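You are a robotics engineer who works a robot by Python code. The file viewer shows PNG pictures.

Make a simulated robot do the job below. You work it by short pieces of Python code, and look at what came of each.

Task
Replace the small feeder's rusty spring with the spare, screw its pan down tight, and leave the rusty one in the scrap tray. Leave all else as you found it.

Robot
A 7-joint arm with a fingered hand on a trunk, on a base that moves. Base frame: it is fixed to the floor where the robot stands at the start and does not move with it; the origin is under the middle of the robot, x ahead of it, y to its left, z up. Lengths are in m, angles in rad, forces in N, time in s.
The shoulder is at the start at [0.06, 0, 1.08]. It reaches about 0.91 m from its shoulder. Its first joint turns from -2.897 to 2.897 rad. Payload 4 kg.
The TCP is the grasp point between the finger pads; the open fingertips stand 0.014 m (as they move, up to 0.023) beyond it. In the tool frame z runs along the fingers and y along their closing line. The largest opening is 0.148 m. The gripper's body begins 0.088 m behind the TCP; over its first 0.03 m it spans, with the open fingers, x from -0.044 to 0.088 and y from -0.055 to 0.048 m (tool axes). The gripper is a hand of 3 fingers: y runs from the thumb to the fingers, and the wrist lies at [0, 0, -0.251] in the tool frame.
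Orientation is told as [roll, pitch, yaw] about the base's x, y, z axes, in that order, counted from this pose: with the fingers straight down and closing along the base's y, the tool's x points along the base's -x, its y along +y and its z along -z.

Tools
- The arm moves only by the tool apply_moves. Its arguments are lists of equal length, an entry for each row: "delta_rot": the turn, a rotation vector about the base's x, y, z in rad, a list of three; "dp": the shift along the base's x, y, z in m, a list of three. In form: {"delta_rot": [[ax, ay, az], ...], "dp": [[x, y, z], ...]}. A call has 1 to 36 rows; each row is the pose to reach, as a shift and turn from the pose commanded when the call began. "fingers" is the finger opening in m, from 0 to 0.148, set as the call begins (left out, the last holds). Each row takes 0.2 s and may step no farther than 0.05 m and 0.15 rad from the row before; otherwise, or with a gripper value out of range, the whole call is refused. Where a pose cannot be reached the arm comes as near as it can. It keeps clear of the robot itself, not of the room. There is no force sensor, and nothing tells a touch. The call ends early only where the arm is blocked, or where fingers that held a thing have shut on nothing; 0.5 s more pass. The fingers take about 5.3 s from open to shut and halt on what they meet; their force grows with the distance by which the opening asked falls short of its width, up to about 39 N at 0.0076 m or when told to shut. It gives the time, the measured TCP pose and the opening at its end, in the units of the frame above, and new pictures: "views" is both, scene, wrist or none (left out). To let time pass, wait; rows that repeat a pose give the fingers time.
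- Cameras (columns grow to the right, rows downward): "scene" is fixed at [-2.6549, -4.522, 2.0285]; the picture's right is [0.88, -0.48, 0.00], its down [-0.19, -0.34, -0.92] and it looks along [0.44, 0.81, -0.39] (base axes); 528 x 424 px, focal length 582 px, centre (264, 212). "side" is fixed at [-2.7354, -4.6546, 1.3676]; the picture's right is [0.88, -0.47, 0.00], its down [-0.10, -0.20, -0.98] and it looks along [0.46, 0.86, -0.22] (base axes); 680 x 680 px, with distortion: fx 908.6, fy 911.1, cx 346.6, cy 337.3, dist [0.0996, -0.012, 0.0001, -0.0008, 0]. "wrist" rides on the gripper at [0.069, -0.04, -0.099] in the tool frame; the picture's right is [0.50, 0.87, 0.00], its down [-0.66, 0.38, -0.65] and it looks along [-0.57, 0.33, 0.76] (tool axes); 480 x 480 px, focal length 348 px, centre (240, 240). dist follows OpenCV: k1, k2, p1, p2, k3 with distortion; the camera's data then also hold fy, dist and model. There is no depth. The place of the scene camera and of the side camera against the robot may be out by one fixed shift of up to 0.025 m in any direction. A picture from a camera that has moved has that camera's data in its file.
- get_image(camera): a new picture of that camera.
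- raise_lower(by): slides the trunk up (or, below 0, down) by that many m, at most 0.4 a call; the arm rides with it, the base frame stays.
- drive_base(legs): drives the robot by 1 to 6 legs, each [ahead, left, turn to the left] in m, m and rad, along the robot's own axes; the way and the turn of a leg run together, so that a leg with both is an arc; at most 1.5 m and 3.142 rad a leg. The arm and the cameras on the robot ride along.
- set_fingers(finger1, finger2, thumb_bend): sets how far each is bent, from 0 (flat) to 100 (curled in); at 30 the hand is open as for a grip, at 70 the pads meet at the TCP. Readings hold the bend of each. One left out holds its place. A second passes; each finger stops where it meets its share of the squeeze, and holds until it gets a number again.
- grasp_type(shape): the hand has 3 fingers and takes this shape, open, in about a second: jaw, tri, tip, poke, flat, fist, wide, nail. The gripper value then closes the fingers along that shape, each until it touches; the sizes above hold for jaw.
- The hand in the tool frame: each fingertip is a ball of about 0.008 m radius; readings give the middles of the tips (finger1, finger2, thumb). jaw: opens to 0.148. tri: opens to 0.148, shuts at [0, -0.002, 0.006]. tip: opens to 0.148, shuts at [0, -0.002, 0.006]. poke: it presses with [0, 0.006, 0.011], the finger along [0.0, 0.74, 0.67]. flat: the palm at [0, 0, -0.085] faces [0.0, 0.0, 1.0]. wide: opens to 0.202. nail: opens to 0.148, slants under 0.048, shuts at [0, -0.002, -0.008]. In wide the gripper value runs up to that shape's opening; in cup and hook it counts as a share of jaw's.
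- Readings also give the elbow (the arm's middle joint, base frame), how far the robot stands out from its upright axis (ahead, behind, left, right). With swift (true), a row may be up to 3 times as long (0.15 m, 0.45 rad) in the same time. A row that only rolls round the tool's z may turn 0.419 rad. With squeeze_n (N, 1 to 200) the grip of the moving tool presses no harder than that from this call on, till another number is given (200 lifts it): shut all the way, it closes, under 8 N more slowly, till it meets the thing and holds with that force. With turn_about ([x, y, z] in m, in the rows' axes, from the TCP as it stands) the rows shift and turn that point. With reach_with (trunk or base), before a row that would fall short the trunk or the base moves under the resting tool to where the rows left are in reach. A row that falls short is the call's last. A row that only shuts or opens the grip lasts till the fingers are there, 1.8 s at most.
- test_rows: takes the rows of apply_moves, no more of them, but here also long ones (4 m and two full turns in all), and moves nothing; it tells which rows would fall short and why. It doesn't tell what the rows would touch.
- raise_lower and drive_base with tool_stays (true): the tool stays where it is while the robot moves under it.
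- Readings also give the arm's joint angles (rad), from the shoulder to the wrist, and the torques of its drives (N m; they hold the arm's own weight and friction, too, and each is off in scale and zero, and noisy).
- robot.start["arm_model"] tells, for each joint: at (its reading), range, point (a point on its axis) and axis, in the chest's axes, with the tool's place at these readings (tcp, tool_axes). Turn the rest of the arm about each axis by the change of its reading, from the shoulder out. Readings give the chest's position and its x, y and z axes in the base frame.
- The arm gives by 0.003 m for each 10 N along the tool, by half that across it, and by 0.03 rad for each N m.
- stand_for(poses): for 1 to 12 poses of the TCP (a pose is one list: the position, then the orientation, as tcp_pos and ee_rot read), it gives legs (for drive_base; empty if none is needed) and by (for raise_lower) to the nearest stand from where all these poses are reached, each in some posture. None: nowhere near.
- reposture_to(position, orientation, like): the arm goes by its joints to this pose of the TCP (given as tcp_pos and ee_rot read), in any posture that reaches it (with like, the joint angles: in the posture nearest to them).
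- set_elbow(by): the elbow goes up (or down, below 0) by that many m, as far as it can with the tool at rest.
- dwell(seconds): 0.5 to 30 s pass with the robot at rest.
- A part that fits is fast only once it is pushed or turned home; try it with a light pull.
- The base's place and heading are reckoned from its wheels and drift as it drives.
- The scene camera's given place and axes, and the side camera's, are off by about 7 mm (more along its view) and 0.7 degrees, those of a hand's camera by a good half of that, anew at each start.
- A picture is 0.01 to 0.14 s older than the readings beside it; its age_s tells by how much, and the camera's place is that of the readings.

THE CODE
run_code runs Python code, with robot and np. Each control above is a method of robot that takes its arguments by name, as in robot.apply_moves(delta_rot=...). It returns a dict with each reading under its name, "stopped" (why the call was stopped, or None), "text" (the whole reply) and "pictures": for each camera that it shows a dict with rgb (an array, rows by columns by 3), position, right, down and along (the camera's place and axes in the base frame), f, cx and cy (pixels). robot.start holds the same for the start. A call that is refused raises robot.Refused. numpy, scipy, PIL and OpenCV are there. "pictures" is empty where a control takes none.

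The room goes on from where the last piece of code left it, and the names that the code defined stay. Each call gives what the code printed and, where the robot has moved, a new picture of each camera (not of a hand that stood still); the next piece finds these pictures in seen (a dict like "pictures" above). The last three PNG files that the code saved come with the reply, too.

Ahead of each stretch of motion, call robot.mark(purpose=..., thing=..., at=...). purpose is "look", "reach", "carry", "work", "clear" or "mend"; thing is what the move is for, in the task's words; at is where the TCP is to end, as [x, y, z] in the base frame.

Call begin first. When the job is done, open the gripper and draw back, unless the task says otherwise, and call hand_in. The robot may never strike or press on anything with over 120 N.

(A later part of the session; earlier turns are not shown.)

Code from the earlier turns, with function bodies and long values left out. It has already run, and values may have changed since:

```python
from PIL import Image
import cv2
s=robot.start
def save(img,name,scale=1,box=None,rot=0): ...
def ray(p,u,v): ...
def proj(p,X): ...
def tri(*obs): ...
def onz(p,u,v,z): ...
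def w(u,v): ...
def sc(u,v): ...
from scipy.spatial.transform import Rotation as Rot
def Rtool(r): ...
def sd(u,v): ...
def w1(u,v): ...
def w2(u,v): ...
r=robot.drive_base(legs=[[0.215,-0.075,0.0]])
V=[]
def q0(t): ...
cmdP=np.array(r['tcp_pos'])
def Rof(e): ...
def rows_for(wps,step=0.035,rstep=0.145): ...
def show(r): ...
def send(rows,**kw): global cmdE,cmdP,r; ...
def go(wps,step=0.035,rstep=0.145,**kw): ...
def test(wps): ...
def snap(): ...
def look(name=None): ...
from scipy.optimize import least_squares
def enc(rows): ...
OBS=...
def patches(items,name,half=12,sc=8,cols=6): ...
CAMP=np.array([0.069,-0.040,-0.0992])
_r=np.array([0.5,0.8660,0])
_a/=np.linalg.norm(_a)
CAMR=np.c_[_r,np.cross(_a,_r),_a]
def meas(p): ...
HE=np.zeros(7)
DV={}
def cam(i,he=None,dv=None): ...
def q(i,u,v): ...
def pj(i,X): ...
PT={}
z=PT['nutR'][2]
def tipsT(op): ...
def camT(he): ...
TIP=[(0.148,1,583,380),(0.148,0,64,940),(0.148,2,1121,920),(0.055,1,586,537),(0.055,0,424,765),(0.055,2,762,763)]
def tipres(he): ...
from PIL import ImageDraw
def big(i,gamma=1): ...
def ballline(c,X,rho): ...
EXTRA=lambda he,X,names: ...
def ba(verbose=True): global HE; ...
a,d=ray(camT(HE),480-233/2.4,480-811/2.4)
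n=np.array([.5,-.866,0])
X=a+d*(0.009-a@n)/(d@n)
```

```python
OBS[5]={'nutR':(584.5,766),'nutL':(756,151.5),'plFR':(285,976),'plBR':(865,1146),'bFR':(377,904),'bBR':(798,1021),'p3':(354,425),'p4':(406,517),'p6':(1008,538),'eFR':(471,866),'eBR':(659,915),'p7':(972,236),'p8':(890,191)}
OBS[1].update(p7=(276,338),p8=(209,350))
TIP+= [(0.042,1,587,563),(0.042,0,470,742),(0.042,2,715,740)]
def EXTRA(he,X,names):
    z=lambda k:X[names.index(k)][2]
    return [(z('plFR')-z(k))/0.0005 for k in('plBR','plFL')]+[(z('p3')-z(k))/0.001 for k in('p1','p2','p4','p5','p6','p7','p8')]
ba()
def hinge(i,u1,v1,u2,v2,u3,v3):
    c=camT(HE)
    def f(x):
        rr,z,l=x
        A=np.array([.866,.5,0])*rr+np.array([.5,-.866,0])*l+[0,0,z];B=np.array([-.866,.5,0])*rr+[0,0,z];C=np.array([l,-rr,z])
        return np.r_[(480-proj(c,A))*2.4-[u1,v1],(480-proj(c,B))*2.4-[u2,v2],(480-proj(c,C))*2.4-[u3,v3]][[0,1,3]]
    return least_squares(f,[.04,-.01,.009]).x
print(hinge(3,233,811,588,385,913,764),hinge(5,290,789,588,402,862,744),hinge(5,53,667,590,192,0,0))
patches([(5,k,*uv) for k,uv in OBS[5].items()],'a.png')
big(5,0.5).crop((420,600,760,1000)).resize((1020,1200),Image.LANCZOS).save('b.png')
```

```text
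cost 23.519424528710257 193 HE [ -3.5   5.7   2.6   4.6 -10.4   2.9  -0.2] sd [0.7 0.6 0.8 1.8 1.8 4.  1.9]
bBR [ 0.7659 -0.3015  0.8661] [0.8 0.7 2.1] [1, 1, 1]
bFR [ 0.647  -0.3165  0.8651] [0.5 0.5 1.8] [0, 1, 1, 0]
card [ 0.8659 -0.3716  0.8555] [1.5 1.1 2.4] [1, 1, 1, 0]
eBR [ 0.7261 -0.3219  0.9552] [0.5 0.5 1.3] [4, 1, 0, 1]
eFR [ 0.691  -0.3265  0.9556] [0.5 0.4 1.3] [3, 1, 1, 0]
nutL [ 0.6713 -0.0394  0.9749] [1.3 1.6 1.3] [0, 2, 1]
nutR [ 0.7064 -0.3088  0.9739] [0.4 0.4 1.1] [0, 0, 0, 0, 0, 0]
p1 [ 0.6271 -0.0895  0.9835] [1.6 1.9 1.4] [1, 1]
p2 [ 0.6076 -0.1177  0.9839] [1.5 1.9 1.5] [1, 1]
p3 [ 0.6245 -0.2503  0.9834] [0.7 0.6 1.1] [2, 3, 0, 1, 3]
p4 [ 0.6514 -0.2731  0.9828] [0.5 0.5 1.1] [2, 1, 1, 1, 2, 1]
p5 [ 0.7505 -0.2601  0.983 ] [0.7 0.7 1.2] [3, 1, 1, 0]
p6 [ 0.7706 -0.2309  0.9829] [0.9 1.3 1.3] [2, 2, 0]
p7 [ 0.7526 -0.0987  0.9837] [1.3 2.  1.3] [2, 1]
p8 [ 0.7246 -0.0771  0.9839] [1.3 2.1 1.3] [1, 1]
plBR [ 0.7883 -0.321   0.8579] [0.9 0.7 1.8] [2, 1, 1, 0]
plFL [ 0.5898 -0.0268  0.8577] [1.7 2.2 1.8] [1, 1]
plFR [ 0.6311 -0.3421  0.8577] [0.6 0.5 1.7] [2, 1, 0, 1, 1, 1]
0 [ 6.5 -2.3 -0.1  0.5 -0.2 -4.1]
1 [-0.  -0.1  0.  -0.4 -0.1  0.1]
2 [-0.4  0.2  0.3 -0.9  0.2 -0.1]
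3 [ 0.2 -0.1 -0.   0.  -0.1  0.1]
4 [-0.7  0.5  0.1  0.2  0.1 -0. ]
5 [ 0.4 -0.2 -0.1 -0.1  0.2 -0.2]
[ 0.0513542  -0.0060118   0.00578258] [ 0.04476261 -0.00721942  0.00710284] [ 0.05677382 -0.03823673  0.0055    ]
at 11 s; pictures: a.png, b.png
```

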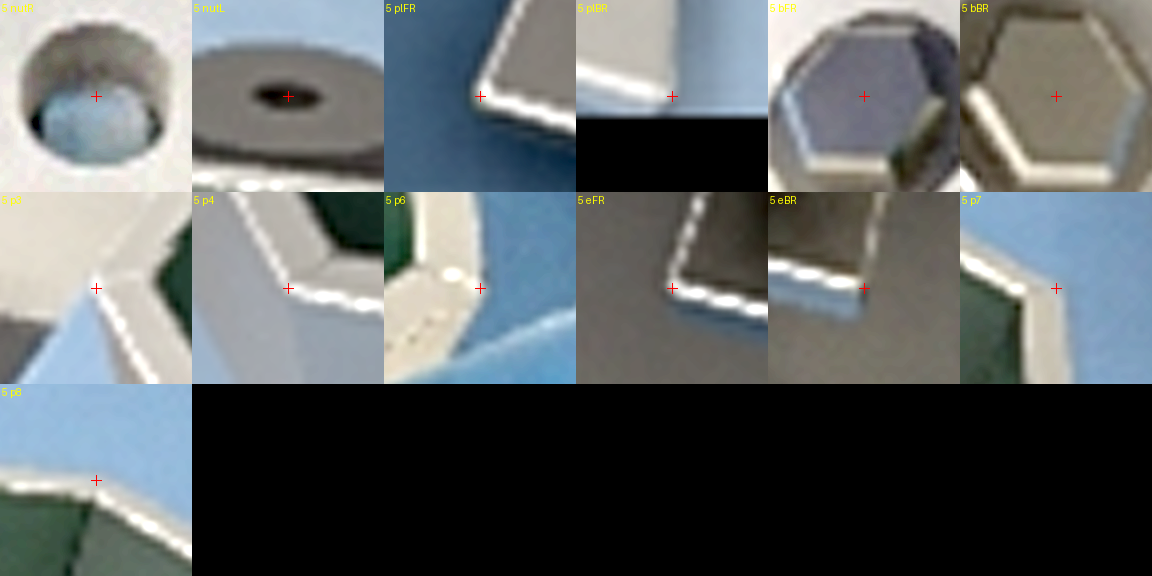

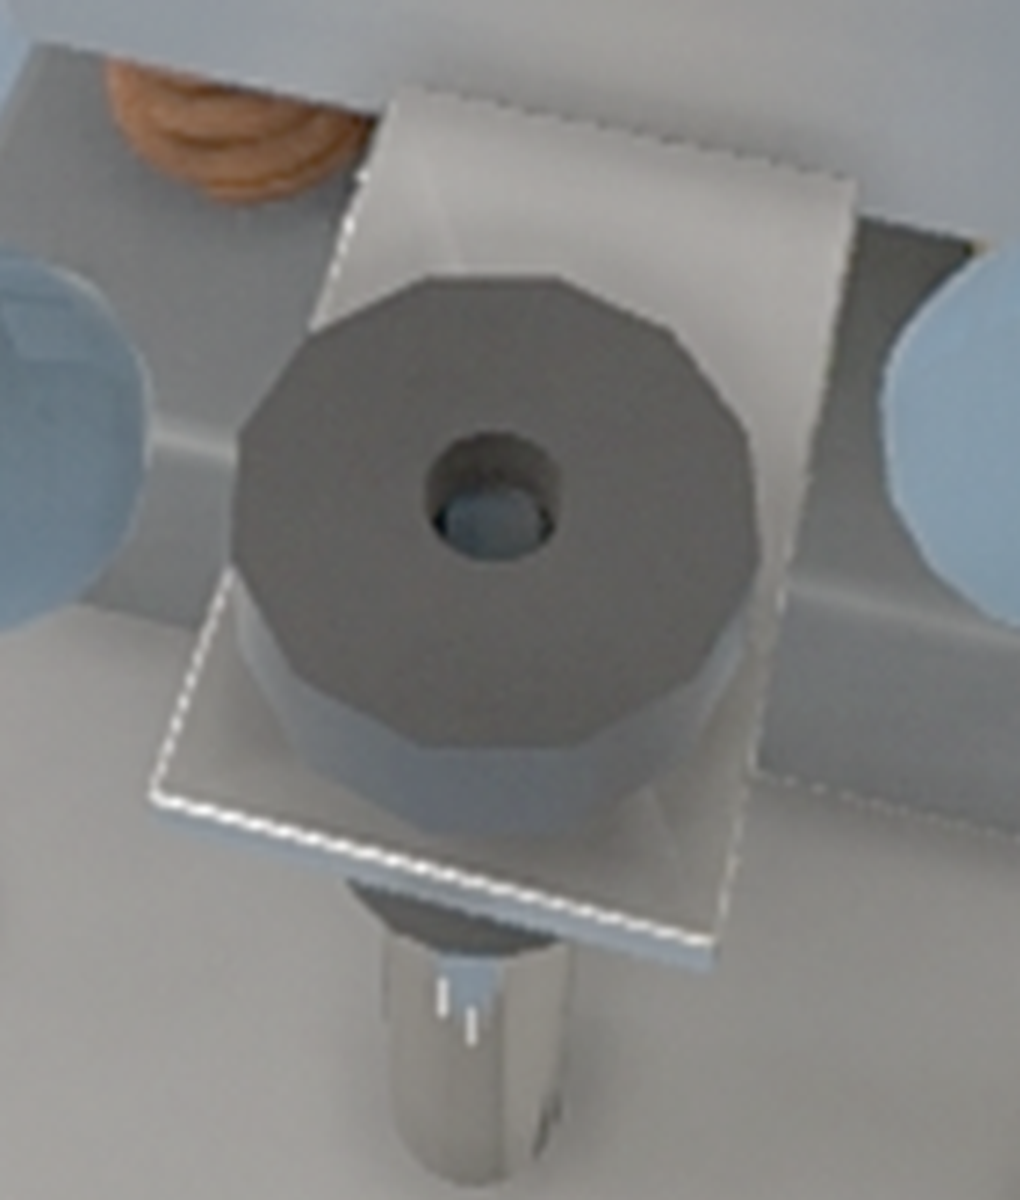

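```python
e=np.array([cam(i)['tp']-V[i]['cmd'][0] for i in (3,4,5)]);print(e*1e3)
cmdP=cmdP+e.mean(0)*0.8
NR=PT['nutR'].copy()
go([([NR[0],NR[1],0.995],-4.42),([NR[0],NR[1],0.9765],None,0.007)],fingers=0.038);look()
print(pj(6,NR))
```

```text
[[-0.8021921  -0.49296106 -0.15729825]
 [-1.67544611  0.90528575  0.02832565]
 [-0.65197451  1.42344508 -0.36601458]]
t 12.8 stop None tcp [0.7067, -0.3097, 0.9754] err [ 0.3 -0.9 -1.1] rerr [0.001 0.003 0.003] yaw -4.420 open 0.0383 [60.0, 60.0, 60.0]
   q [0.496, 0.487, -0.01, 1.616, 0.005, 1.042, 2.346] tau [0.05, -13.48, -0.44, -4.97, 0.07, -0.11, 0.03] trunk [-0.515, 0.075]
view 6
[587.47277731 641.21993599]
at 13 s; pictures: scene, wrist, side, v6.png
```

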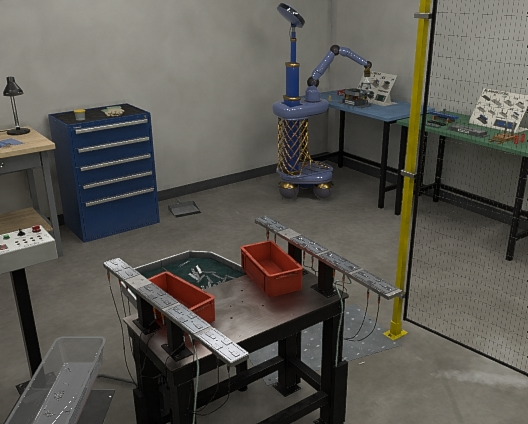

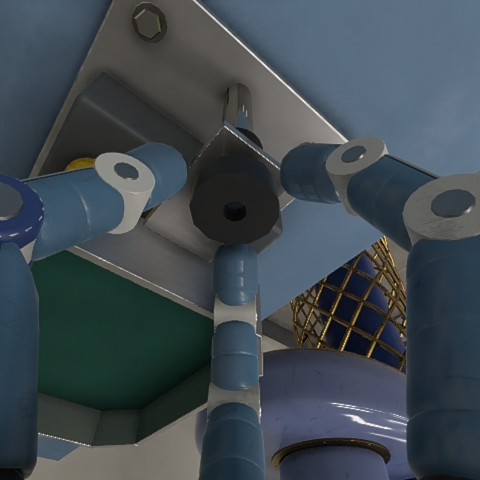

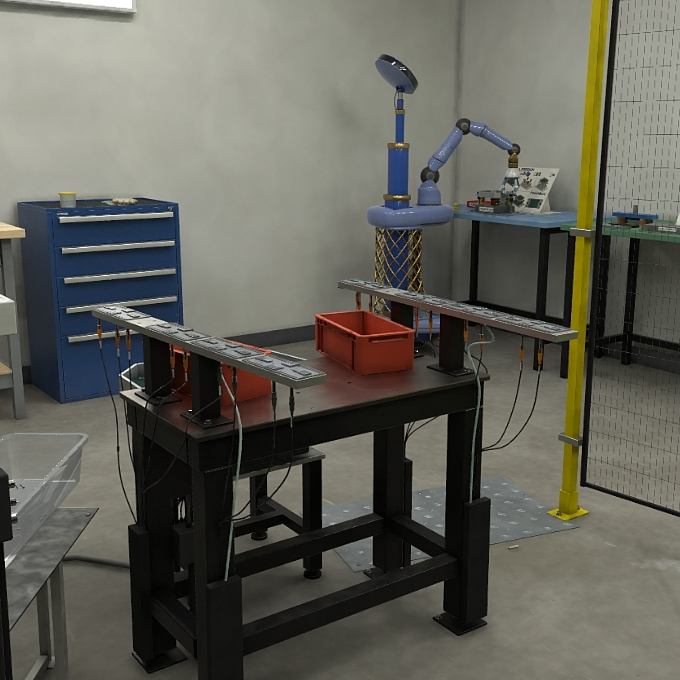

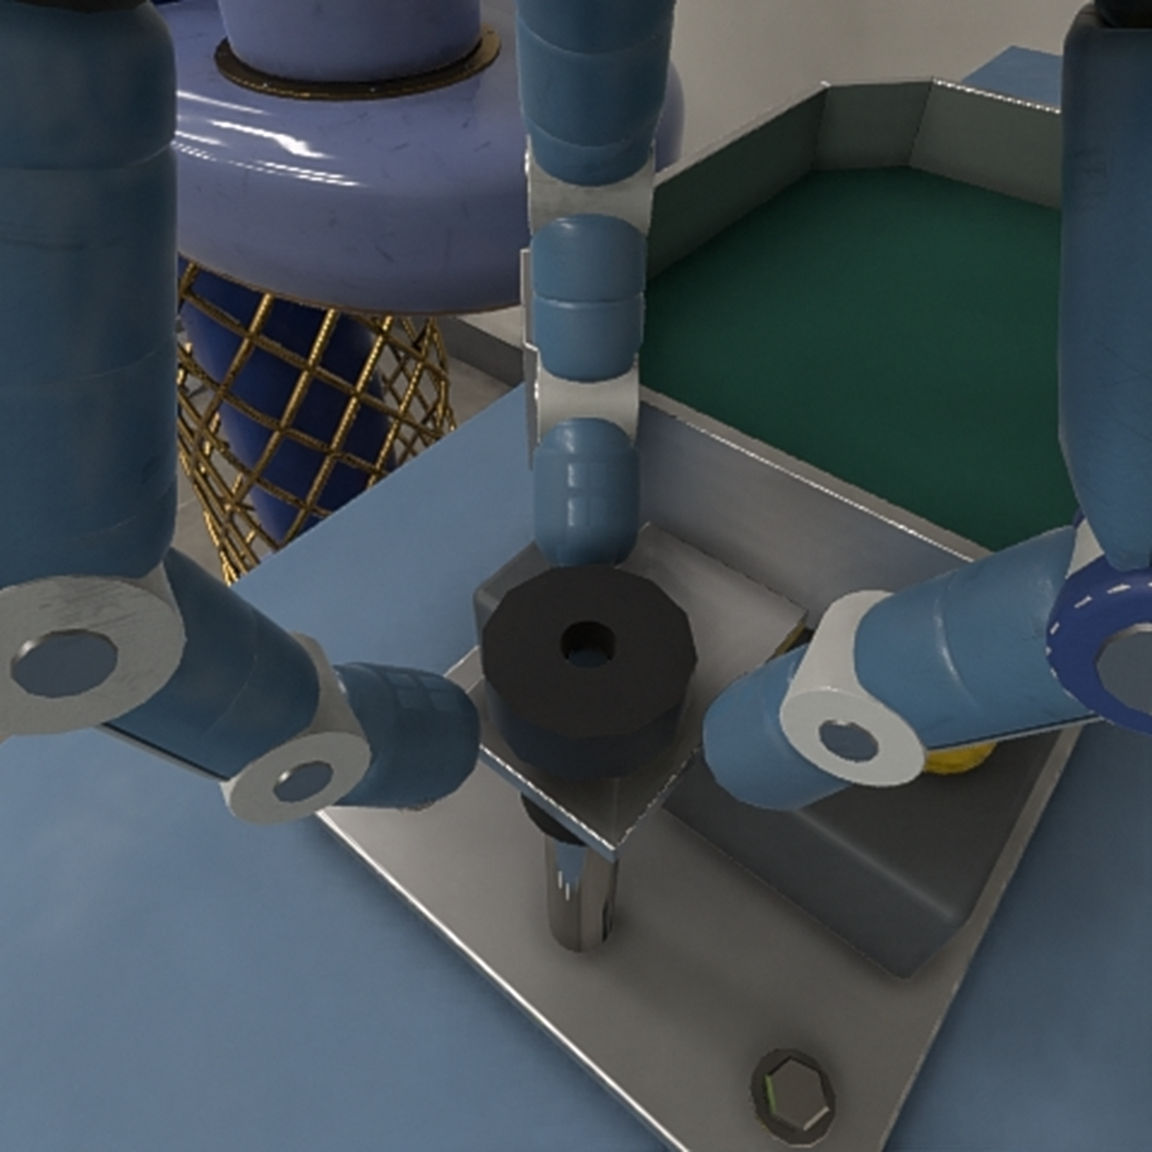

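```python
OBS[6]={'nutR':(588,644),'eBR':(615,850),'bBR':(797,1093),'p1':(934,77),'p2':(821,82)}
robot.mark(purpose='work',thing="small feeder's right pan nut",at=[NR[0],NR[1],0.977])
go([(None,None)],fingers=0.0,squeeze_n=30);print(r['fingertips']);snap()
go([(cmdP+[0,0,0.0003],-3.64)],rstep=0.13);print(r['fingertips']);snap()
def crops(ids,name,box=(400,440,780,880),sc=1.5,gamma=0.5,cols=None):
    w_,h_=int((box[2]-box[0])*sc),int((box[3]-box[1])*sc);cols=cols or min(len(ids),3)
    im=Image.new('RGB',(w_*cols,h_*((len(ids)+cols-1)//cols)))
    for k,i in enumerate(ids): im.paste(big(i,gamma).crop(box).resize((w_,h_),Image.LANCZOS),(k%cols*w_,k//cols*h_))
    im.save(name)
crops([6,7,8],'a.png');big(8,0.7).save('b.png')
```

```text
t 14.7 stop None tcp [0.7066, -0.3096, 0.9751] err [ 0.2 -0.8 -1.4] rerr [0.001 0.003 0.004] yaw -4.420 open 0.0273 [64.0, 63.0, 63.0]
   q [0.496, 0.487, -0.01, 1.616, 0.005, 1.042, 2.344] tau [1.52, -16.23, -1.46, -6.73, -0.39, -0.3, 0.02] trunk [-0.515, 0.075]
[[0.0181, 0.0099, 0.0049], [-0.0172, 0.0097, 0.0063], [0.0006, -0.0201, 0.005]]
t 16.3 stop None tcp [0.7071, -0.3098, 0.975] err [ 0.7 -1.  -1.8] rerr [-0.     0.004  0.007] yaw -3.640 open 0.0274 [64.0, 63.0, 63.0]
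   q [0.597, 0.49, 0.127, 1.614, -0.072, 1.044, 1.62] tau [1.5, -16.3, -0.4, -7.1, -0.42, -0.39, -0.03] trunk [-0.515, 0.075]
[[0.0149, 0.011, 0.0043], [-0.0189, 0.0089, 0.0051], [0.0006, -0.0201, 0.005]]
at 16 s; pictures: scene, wrist, side, a.png, b.png
```

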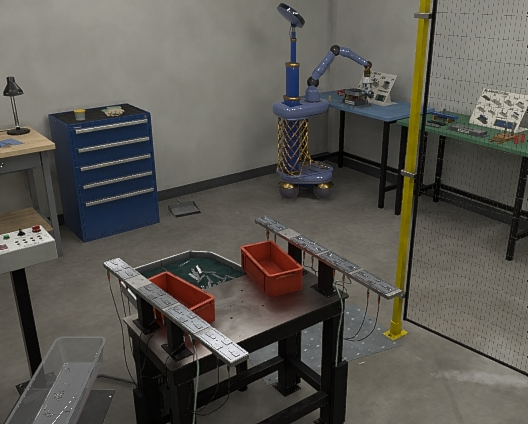

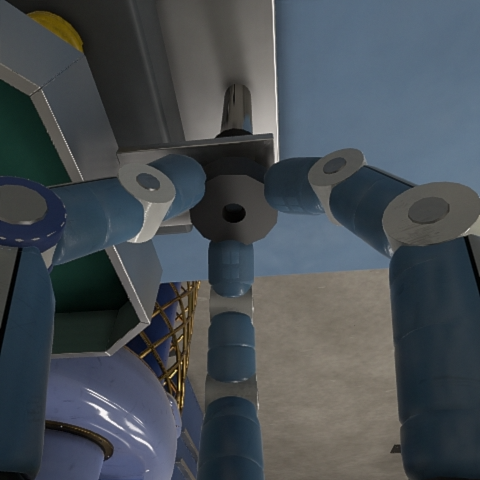

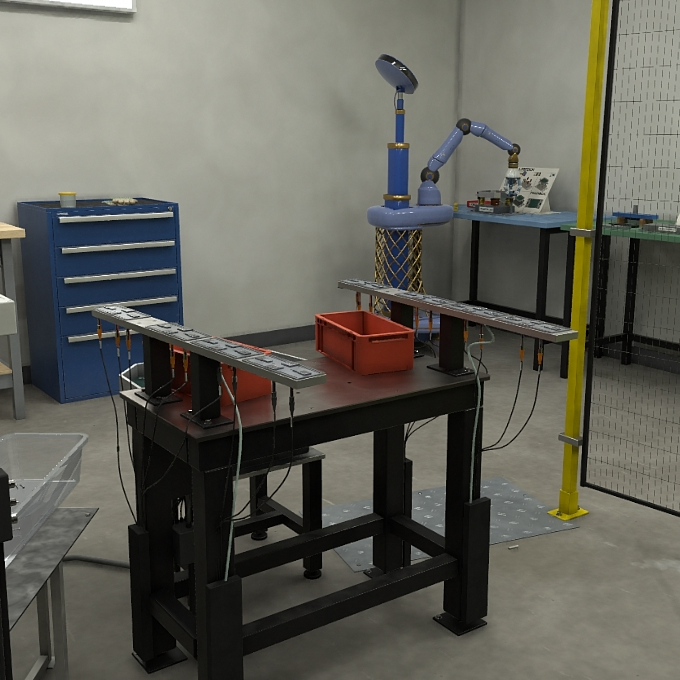

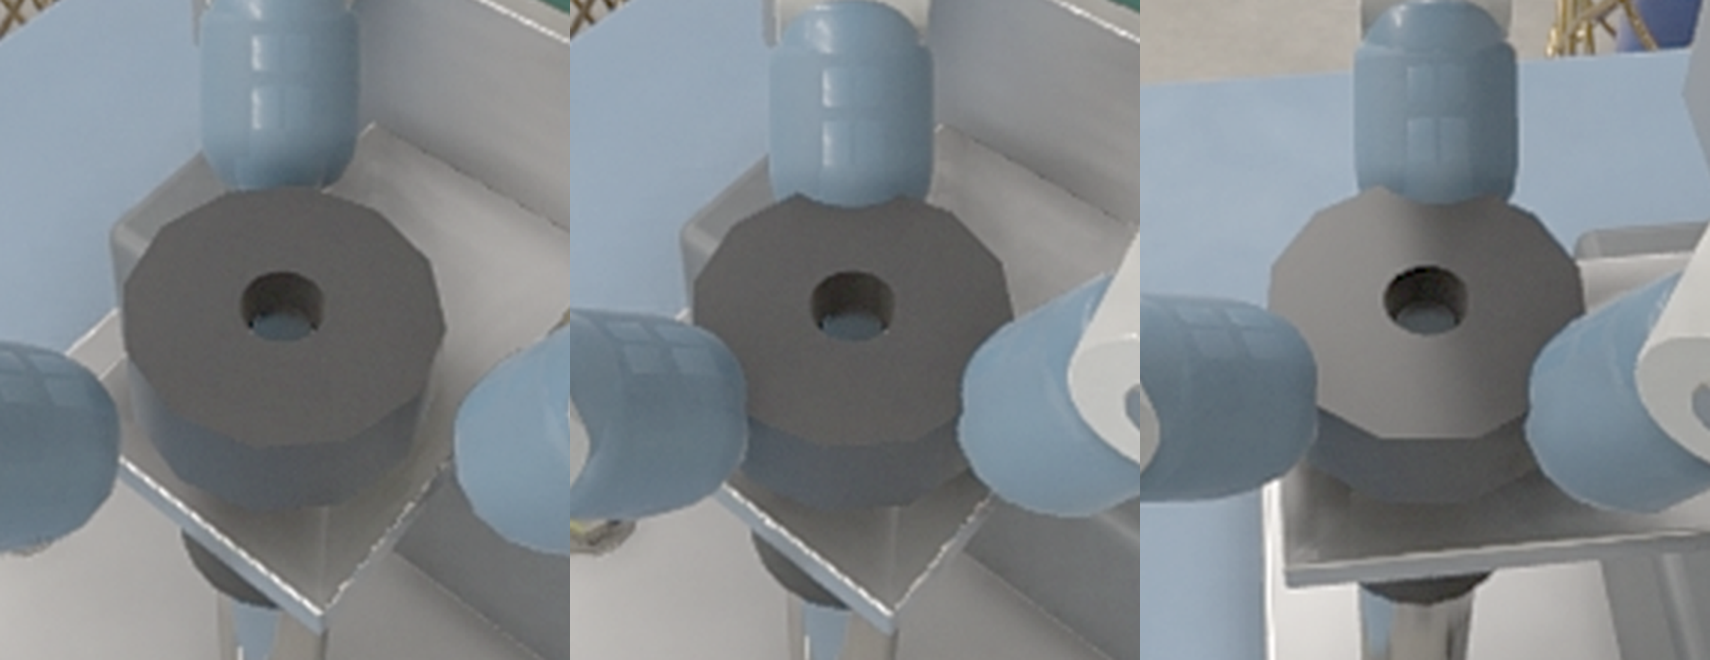

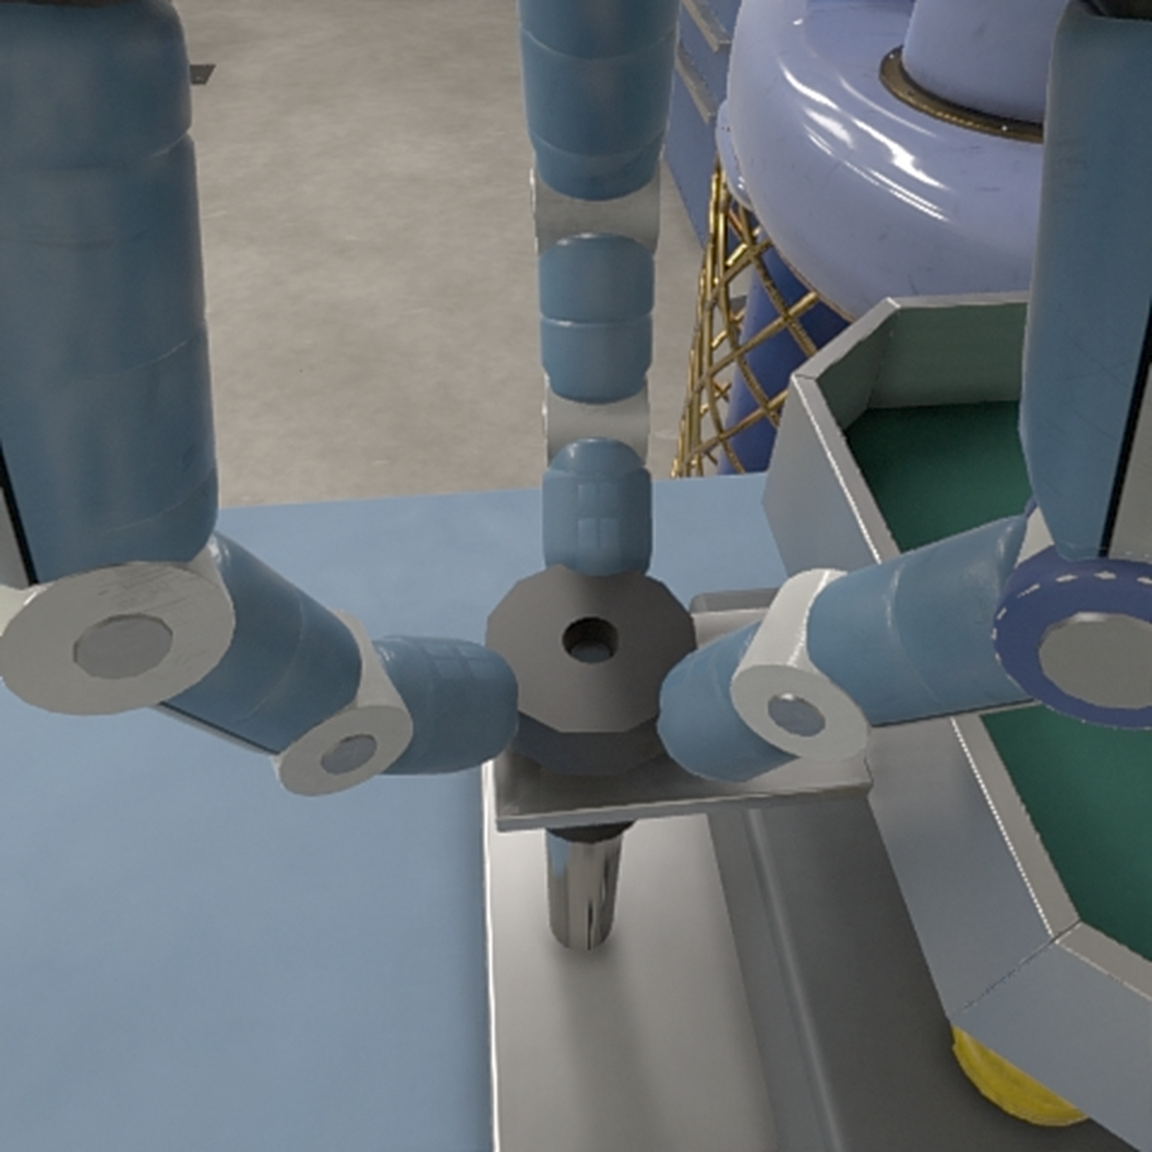

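```python
def rect(i,C,half=0.025,n=500,gamma=0.5,ang=0):
    # top view, x up, y left
    g=(np.arange(n)+.5)/n*2*half-half;U,W=np.meshgrid(g,g)
    ex=np.array([np.cos(ang),np.sin(ang),0]);ey=np.array([-np.sin(ang),np.cos(ang),0])
    X=np.array(C)-W.reshape(-1,1)*ex-U.reshape(-1,1)*ey
    uv=proj(cam(i),X).reshape(n,n,2).astype(np.float32)-0.5
    a=cv2.remap(V[i]['rgb'].astype(np.uint8),uv[...,0],uv[...,1],cv2.INTER_CUBIC)
    return Image.fromarray(((a/255.)**gamma*255).astype(np.uint8))
def mosaic(ims,name,cols=3):
    w_,h_=ims[0].size;cols=min(cols,len(ims));im=Image.new('RGB',(w_*cols,h_*((len(ims)+cols-1)//cols)))
    for k,t in enumerate(ims): im.paste(t,(k%cols*w_,k//cols*h_))
    im.save(name)
mosaic([rect(i,NR) for i in (4,5,6,7,8)],'a.png')
AM=s['arm_model']
def fk(qq):
    Rm=np.eye(3);t=np.zeros(3);ax=[];pt=[]
    for j in range(7):
        a=Rm@np.array(AM['axis'][j]);a/=np.linalg.norm(a);p=Rm@np.array(AM['point'][j])+t;ax.append(a);pt.append(p)
        Rj=Rot.from_rotvec(a*(qq[j]-AM['at'][j])).as_matrix();Rm=Rj@Rm;t=Rj@(t-p)+p
    T=Rm@np.array(AM['tcp'])+t
    J=np.array([np.r_[np.cross(a,T-p),a] for a,p in zip(ax,pt)]).T
    return T,Rm@np.array(AM['tool_axes']).T,J
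def force(r1,r0):
    J=fk(r1['joint angles'])[2];dt=np.array(r1['joint torques'])-r0['joint torques'];w_=1/np.array([.35,.35,.3,.3,.08,.08,.03])
    A=-J.T[:,[0,1,2,5]];return np.round(np.linalg.lstsq(A*w_[:,None],dt*w_,rcond=None)[0],2)
print(force(V[7]['r'],V[6]['r']),force(V[8]['r'],V[6]['r']))
for i in range(2,9): print(np.round((fk(V[i]['r']['joint angles'])[0]-cam(i)['tp'])*1e3,1),V[i]['r']['chest position'])
```

```text
[ 0.45  2.34 -5.33 -0.01] [-0.19  2.2  -5.59 -0.07]
[ -222.     74.7 -1080.6] [0.2206, -0.077, 1.0804]
[ -220.4    75.9 -1078.7] [0.2205, -0.077, 1.0801]
[ -220.3    74.1 -1078.9] [0.2206, -0.077, 1.0801]
[ -220.7    73.5 -1079.6] [0.2206, -0.0771, 1.0803]
[ -220.8    74.1 -1079. ] [0.2207, -0.0771, 1.0804]
[ -220.7    74.  -1078.7] [0.2208, -0.0759, 1.0792]
[ -220.3    74.2 -1077.5] [0.2208, -0.0758, 1.0793]
at 16 s; pictures: a.png
```

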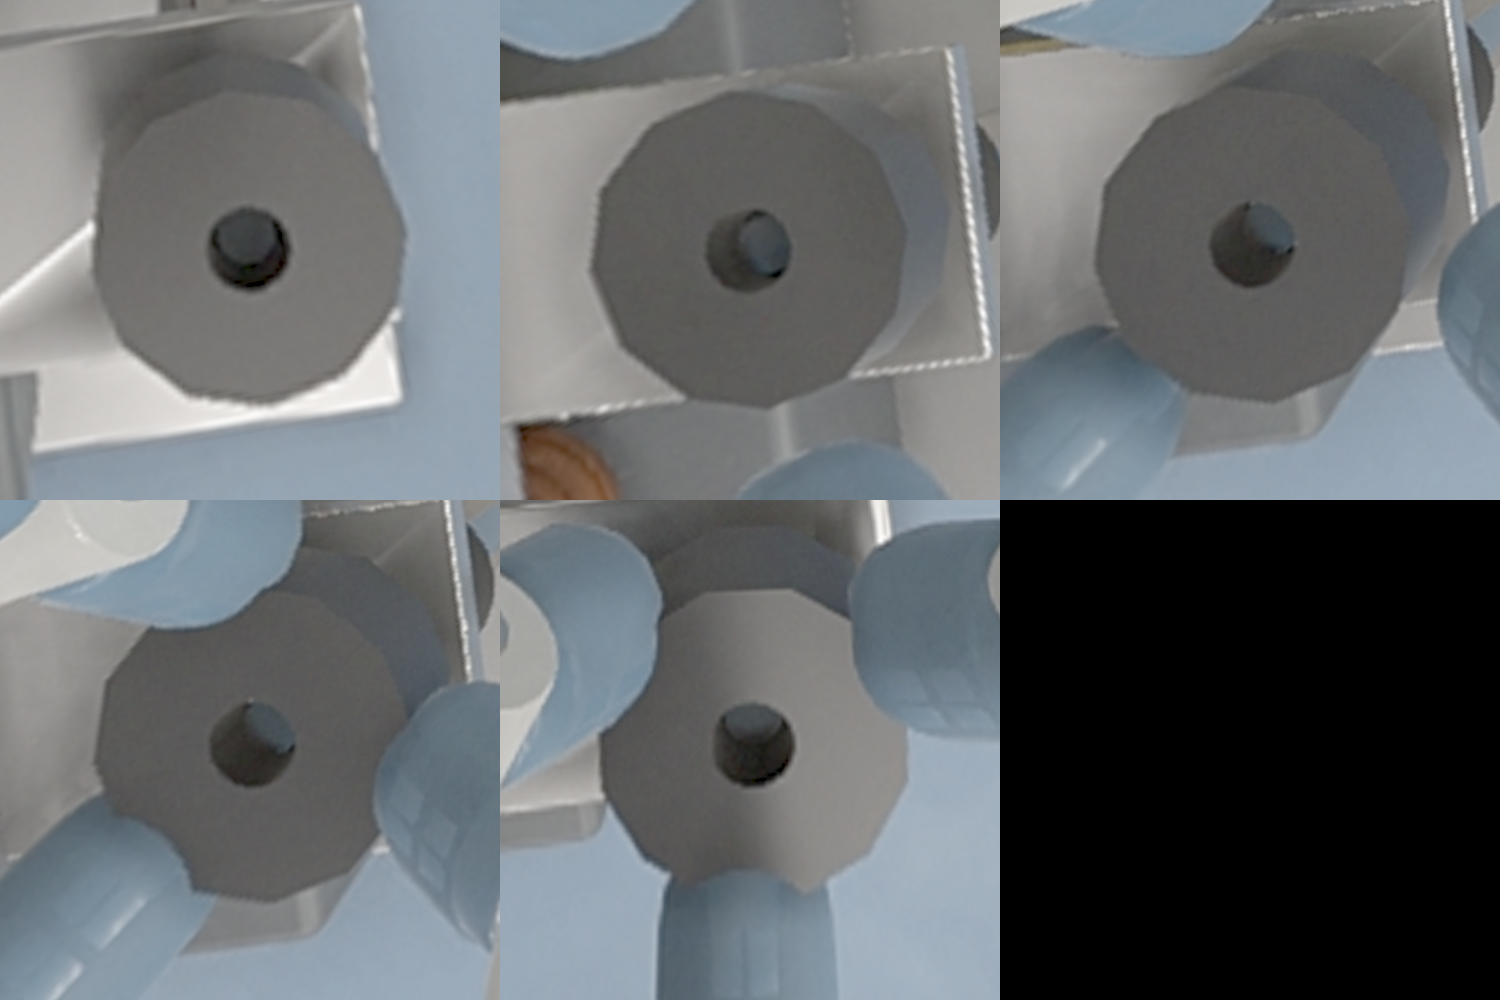

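```python
def at(N,z): return [N[0],N[1],z]
go([(None,None),(None,None),(at(NR,0.993),None,0.009)],fingers=0.034)
go([(None,-5.0)],rstep=0.41,fingers=0.025);r0=r;i0=snap();print(r['fingertips'])
go([(at(NR,0.9835),None,0.005)]);i1=snap();print(r['fingertips'],force(r,r0))
crops([i0,i1],'a.png');mosaic([rect(i,NR) for i in (5,i0,i1)],'b.png')
```

```text
t 18.1 stop None tcp [0.7074, -0.3095, 0.9945] err [ 1.  -0.7  1.5] rerr [-0.003  0.004  0.004] yaw -3.640 open 0.0331 [61.0, 61.0, 61.0]
   q [0.595, 0.469, 0.126, 1.588, -0.066, 1.091, 1.618] tau [-0.02, -13.07, 0.21, -5.45, 0.06, 0.03, 0.03] trunk [-0.515, 0.075]
t 19.5 stop None tcp [0.7069, -0.3091, 0.9942] err [ 0.5 -0.3  1.2] rerr [ 0.    -0.002  0.004] yaw -5.000 open 0.0251 [64.0, 63.0, 63.0]
   q [0.403, 0.464, -0.138, 1.599, 0.073, 1.08, 2.869] tau [0.25, -13.03, -0.46, -5.42, -0.03, -0.01, -0.01] trunk [-0.515, 0.075]
[[0.0172, 0.0111, 0.0068], [-0.0183, 0.0099, 0.0061], [-0.0006, -0.0205, 0.0058]]
t 20.5 stop None tcp [0.7051, -0.3097, 0.9855] err [-1.3 -0.9  2. ] rerr [-0.    -0.004  0.007] yaw -5.000 open 0.0251 [64.0, 63.0, 63.0]
   q [0.403, 0.473, -0.138, 1.616, 0.075, 1.054, 2.864] tau [-0.07, -13.1, -0.69, -4.57, 0.0, 0.08, 0.03] trunk [-0.515, 0.075]
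[[0.0172, 0.0111, 0.0068], [-0.0183, 0.0099, 0.0061], [-0.0006, -0.0205, 0.0058]] [ 0.43 -0.31  0.56  0.04]
at 21 s; pictures: scene, wrist, side, a.png, b.png
```

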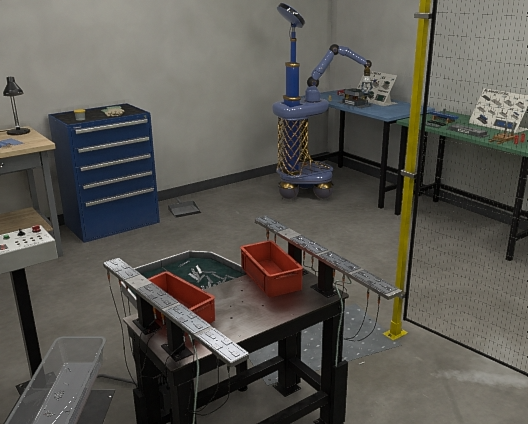

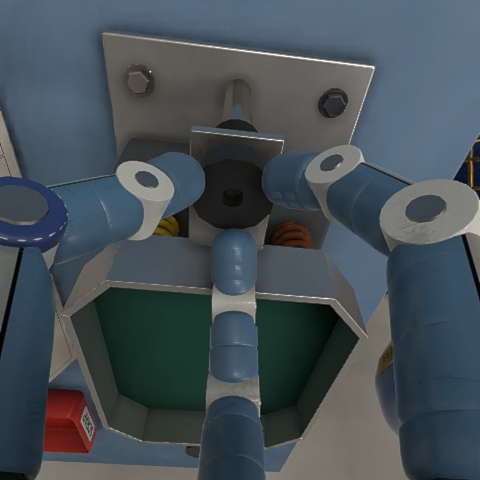

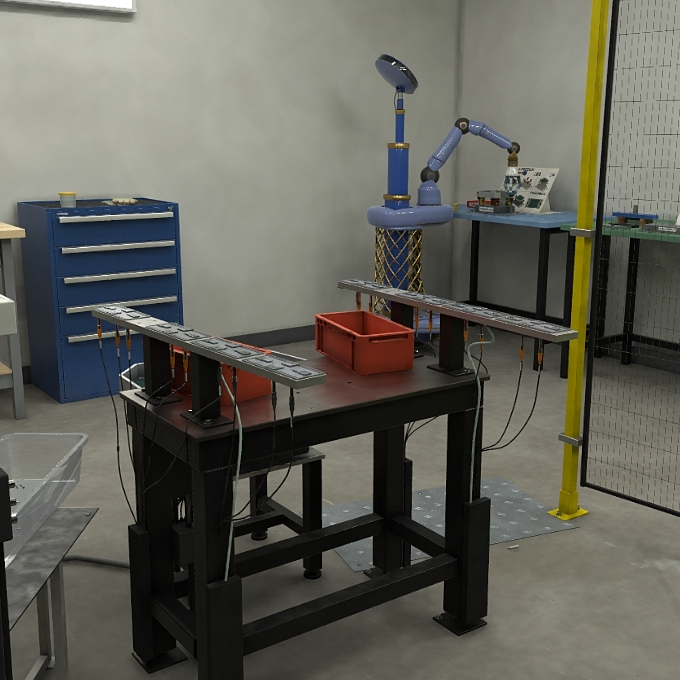

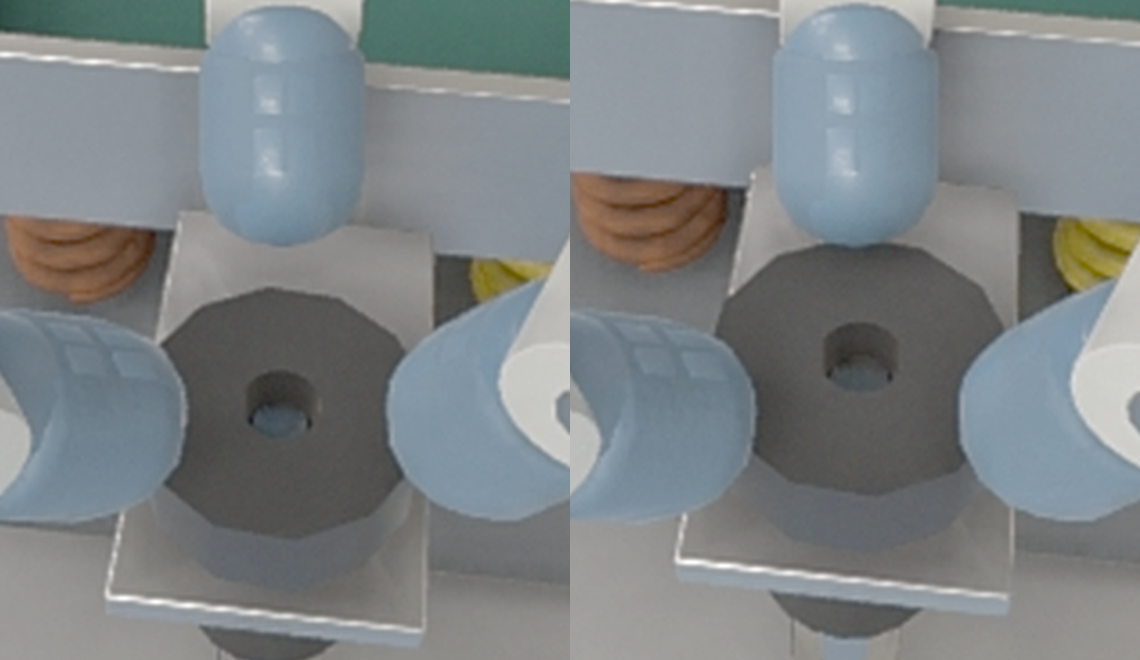

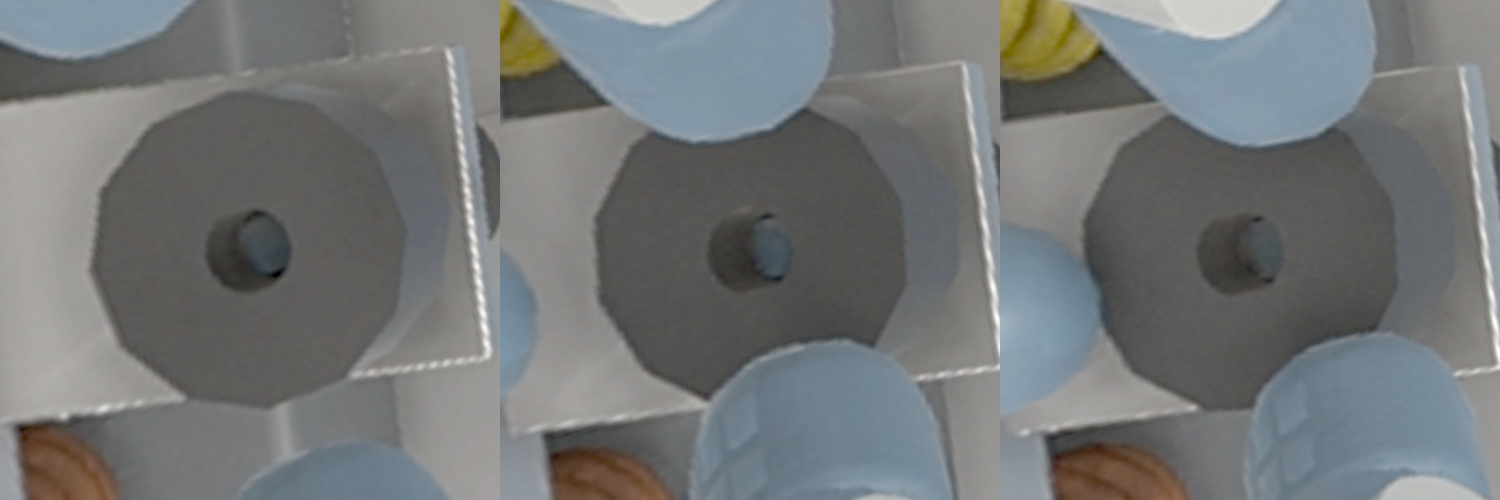

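```python
def axisz(u,v):
    a,d=ray(camT(HE),480-u/2.4,480-v/2.4);t=-(a[:2]@d[:2])/(d[:2]@d[:2]);return np.round((a+t*d)*1e3,1)
print(axisz(588,644),axisz(589,709),axisz(594,678))
go([(at(NR,0.9805),None,0.005)]);i1=snap();print(r['fingertips'],force(r,r0))
crops([i1-1,i1],'a.png')
for i in range(5,i1+1): print(np.round((fk(V[i]['r']['joint angles'])[0]-V[i]['cmd'][0])*1e3+[220.6,-74,1079],1),V[i]['r']['chest position'])
```

```text
[0.1 0.1 2.9] [-0.2 -0.4 20.7] [-0.5 -0.9 11.7]
t 21.1 stop None tcp [0.7066, -0.3088, 0.9829] err [ 0.2 -0.   2.4] rerr [-0.    -0.005  0.007] yaw -5.000 open 0.026 [64.0, 64.0, 63.0]
   q [0.403, 0.475, -0.138, 1.618, 0.077, 1.049, 2.864] tau [-0.03, -10.44, -0.66, -3.13, 0.05, 0.12, -0.01] trunk [-0.515, 0.075]
[[0.0172, 0.0111, 0.0068], [-0.0183, 0.0099, 0.0061], [-0.0006, -0.0205, 0.0058]] [ 0.42 -0.46  5.77  0.01]
[-0.8  0.9 -1. ] [0.2206, -0.0771, 1.0803]
[-0.1  0.2 -0.2] [0.2207, -0.0771, 1.0804]
[-0.1  0.2 -0.2] [0.2208, -0.0759, 1.0792]
[ 0.4 -0.4 -0. ] [0.2208, -0.0758, 1.0793]
[-0.4  0.1  1.1] [0.2206, -0.076, 1.0794]
[-1.   0.2  1.1] [0.2205, -0.0759, 1.0794]
[-0.6  0.3  2.6] [0.2185, -0.0761, 1.0799]
at 21 s; pictures: scene, wrist, side, a.png
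```

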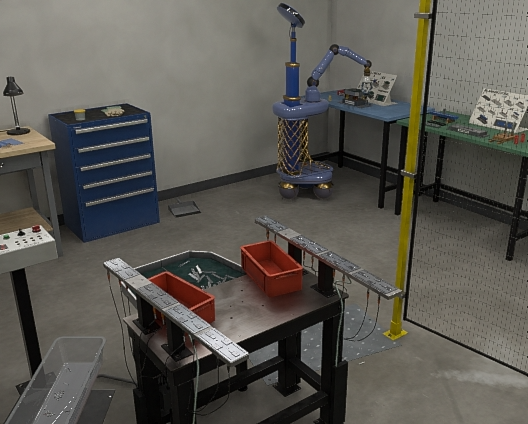

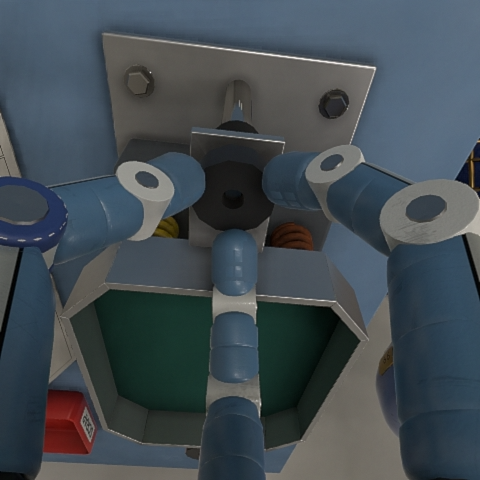

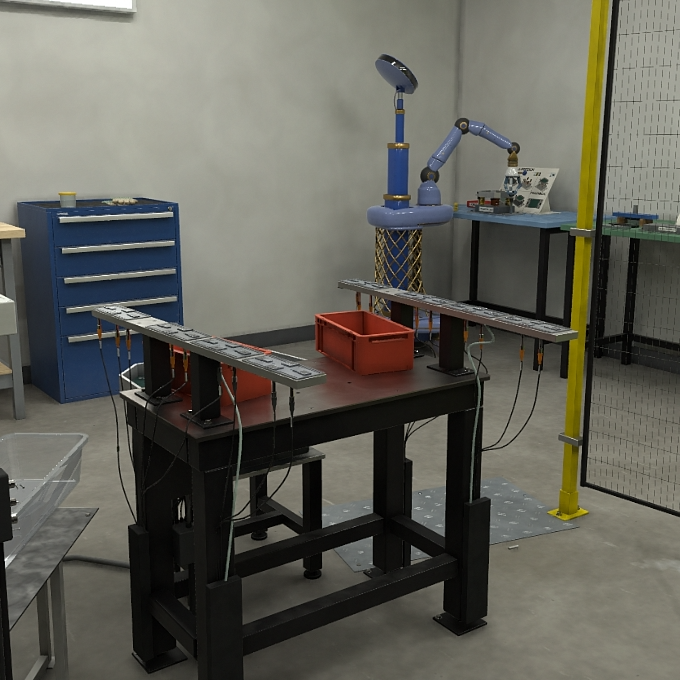

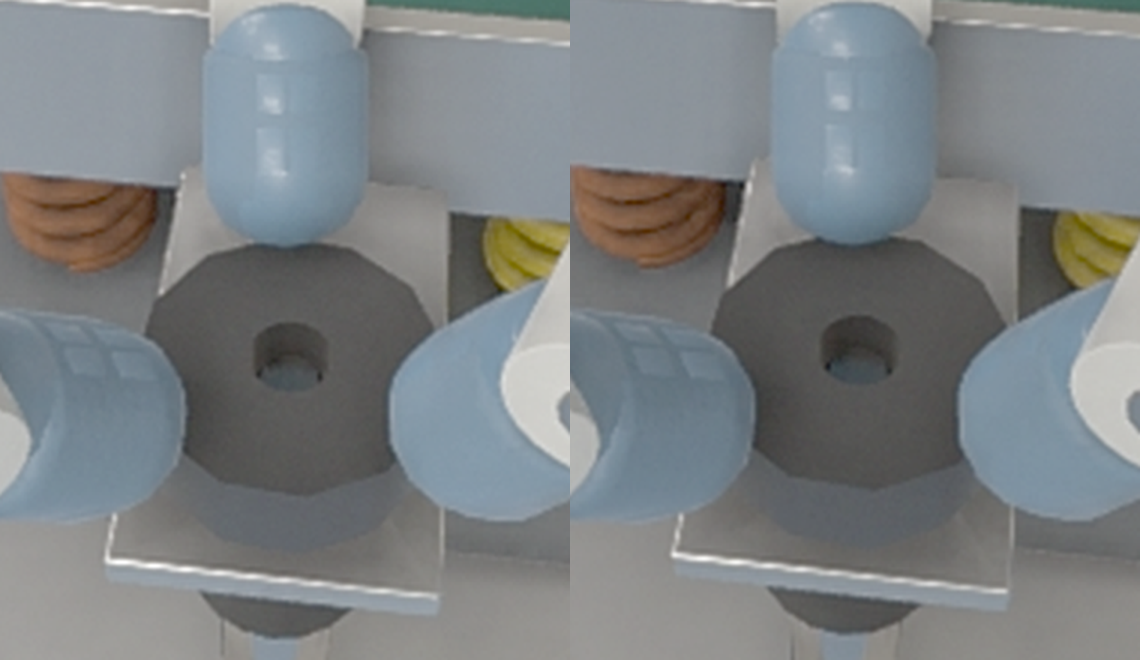

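```python
go([(None,-5.0+2.356)],rstep=0.34);i2=snap();print(r['fingertips'],force(r,r0))
crops([i1,i2],'a.png',sc=2)
```

```text
t 22.9 stop None tcp [0.706, -0.3085, 0.9831] err [-0.4  0.3  2.6] rerr [-0.001 -0.003  0.004] yaw -2.644 open 0.0254 [63.0, 63.0, 63.0]
   q [0.761, 0.497, 0.349, 1.614, -0.188, 1.059, 0.716] tau [0.78, -11.56, 0.74, -4.11, -0.06, -0.12, -0.03] trunk [-0.515, 0.075]
[[0.0185, 0.011, 0.0058], [-0.0182, 0.011, 0.0057], [0.0004, -0.0203, 0.006]] [-0.47 -0.23  3.44 -0.03]
at 23 s; pictures: scene, wrist, side, a.png
```

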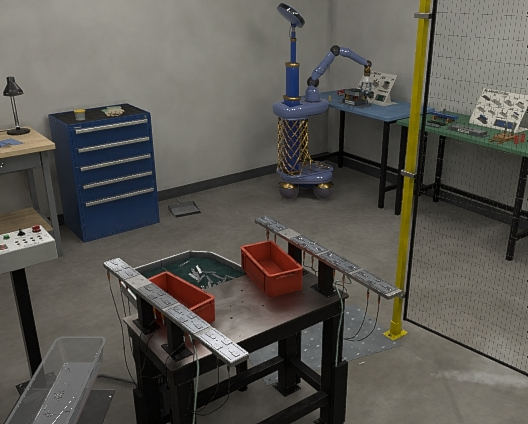

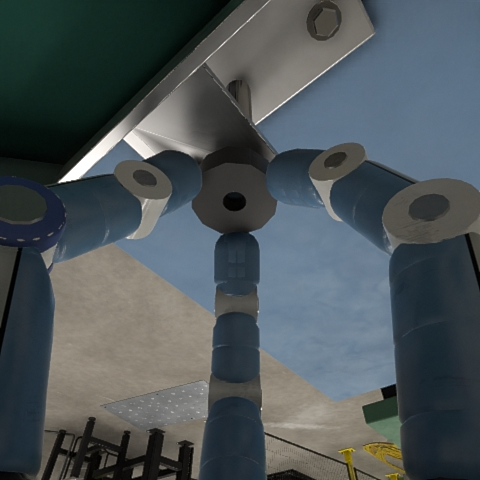

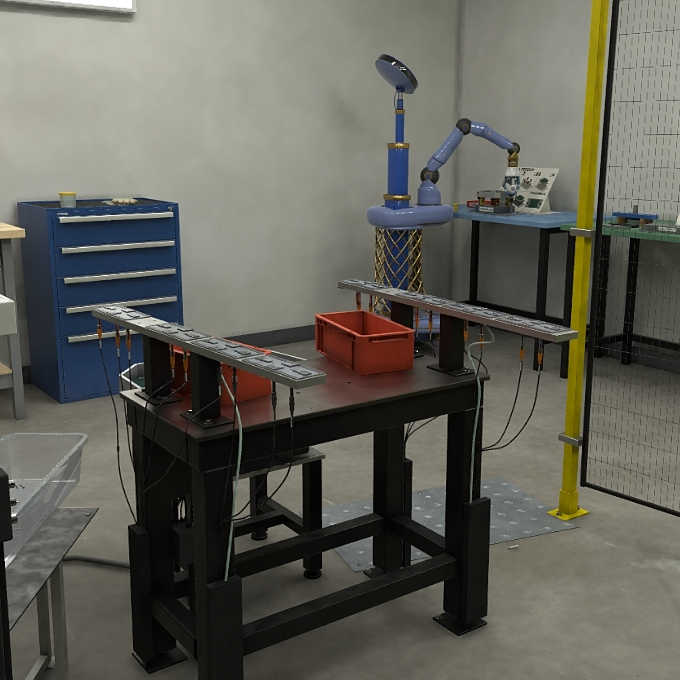

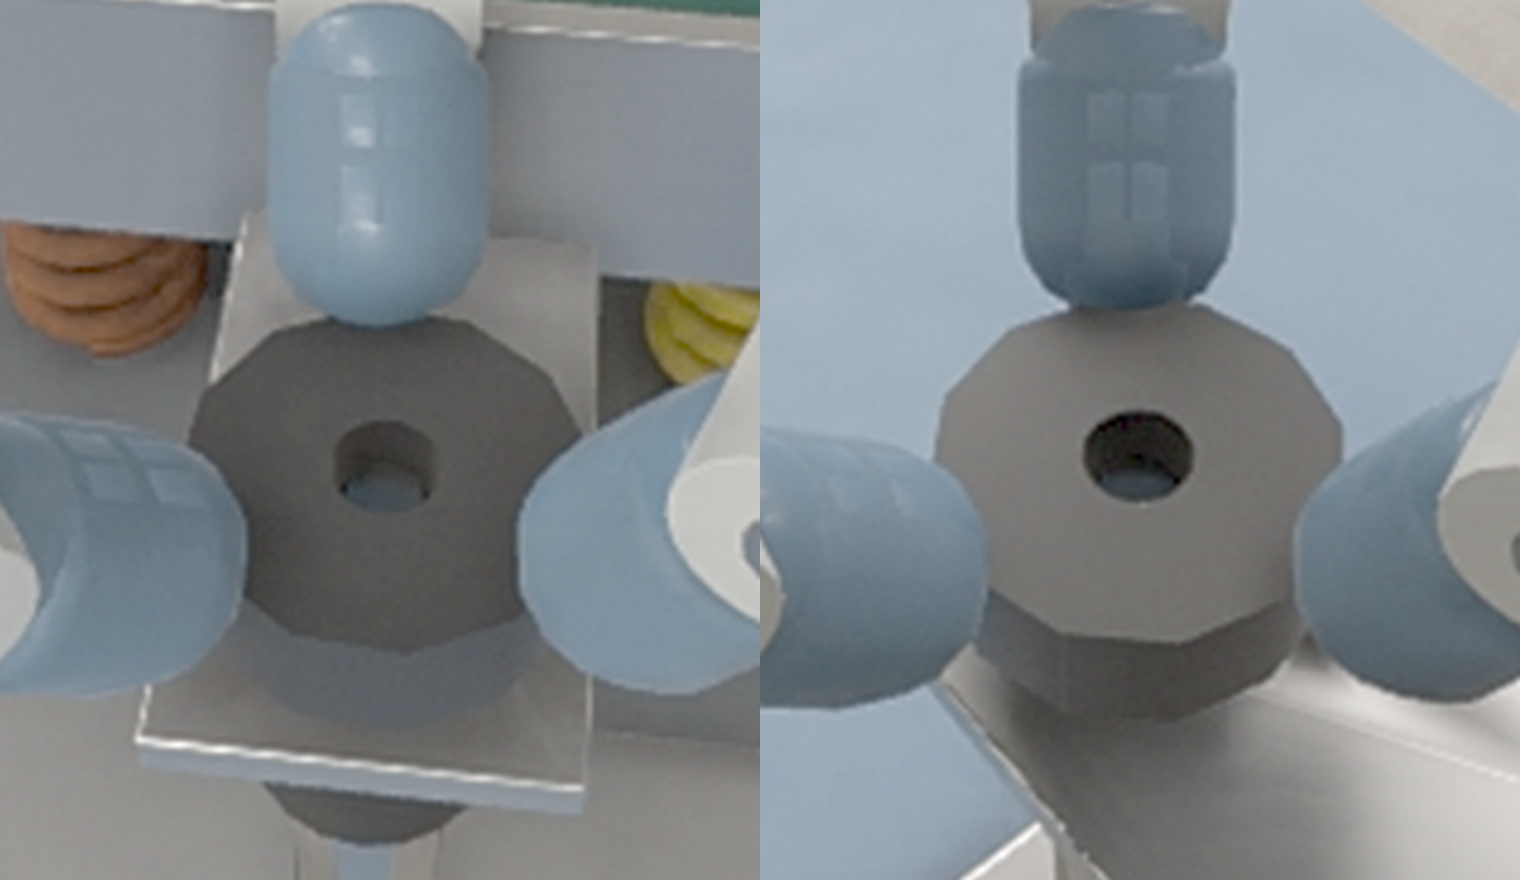

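```python
def hole(i,u,v,h=40,sc=5):
    a=np.array(big(i,1).crop((u-h,v-h,u+h,v+h)).resize((2*h*sc,2*h*sc),Image.BICUBIC)).astype(float)
    a=np.clip((a-a.min())/(np.percentile(a,99)-a.min()),0,1)**0.7*230
    t=Image.fromarray(a.astype(np.uint8));ImageDraw.Draw(t).text((3,3),f'{i} {u} {v}',fill=(255,0,0));return t
mosaic([hole(6,588,644),hole(8,590,640),hole(9,589,709),hole(10,594,678),hole(11,593,674),hole(12,590,668)],'a.png')
big(12,0.6).save('b.png')
```

```text
at 23 s; pictures: a.png, b.png
```

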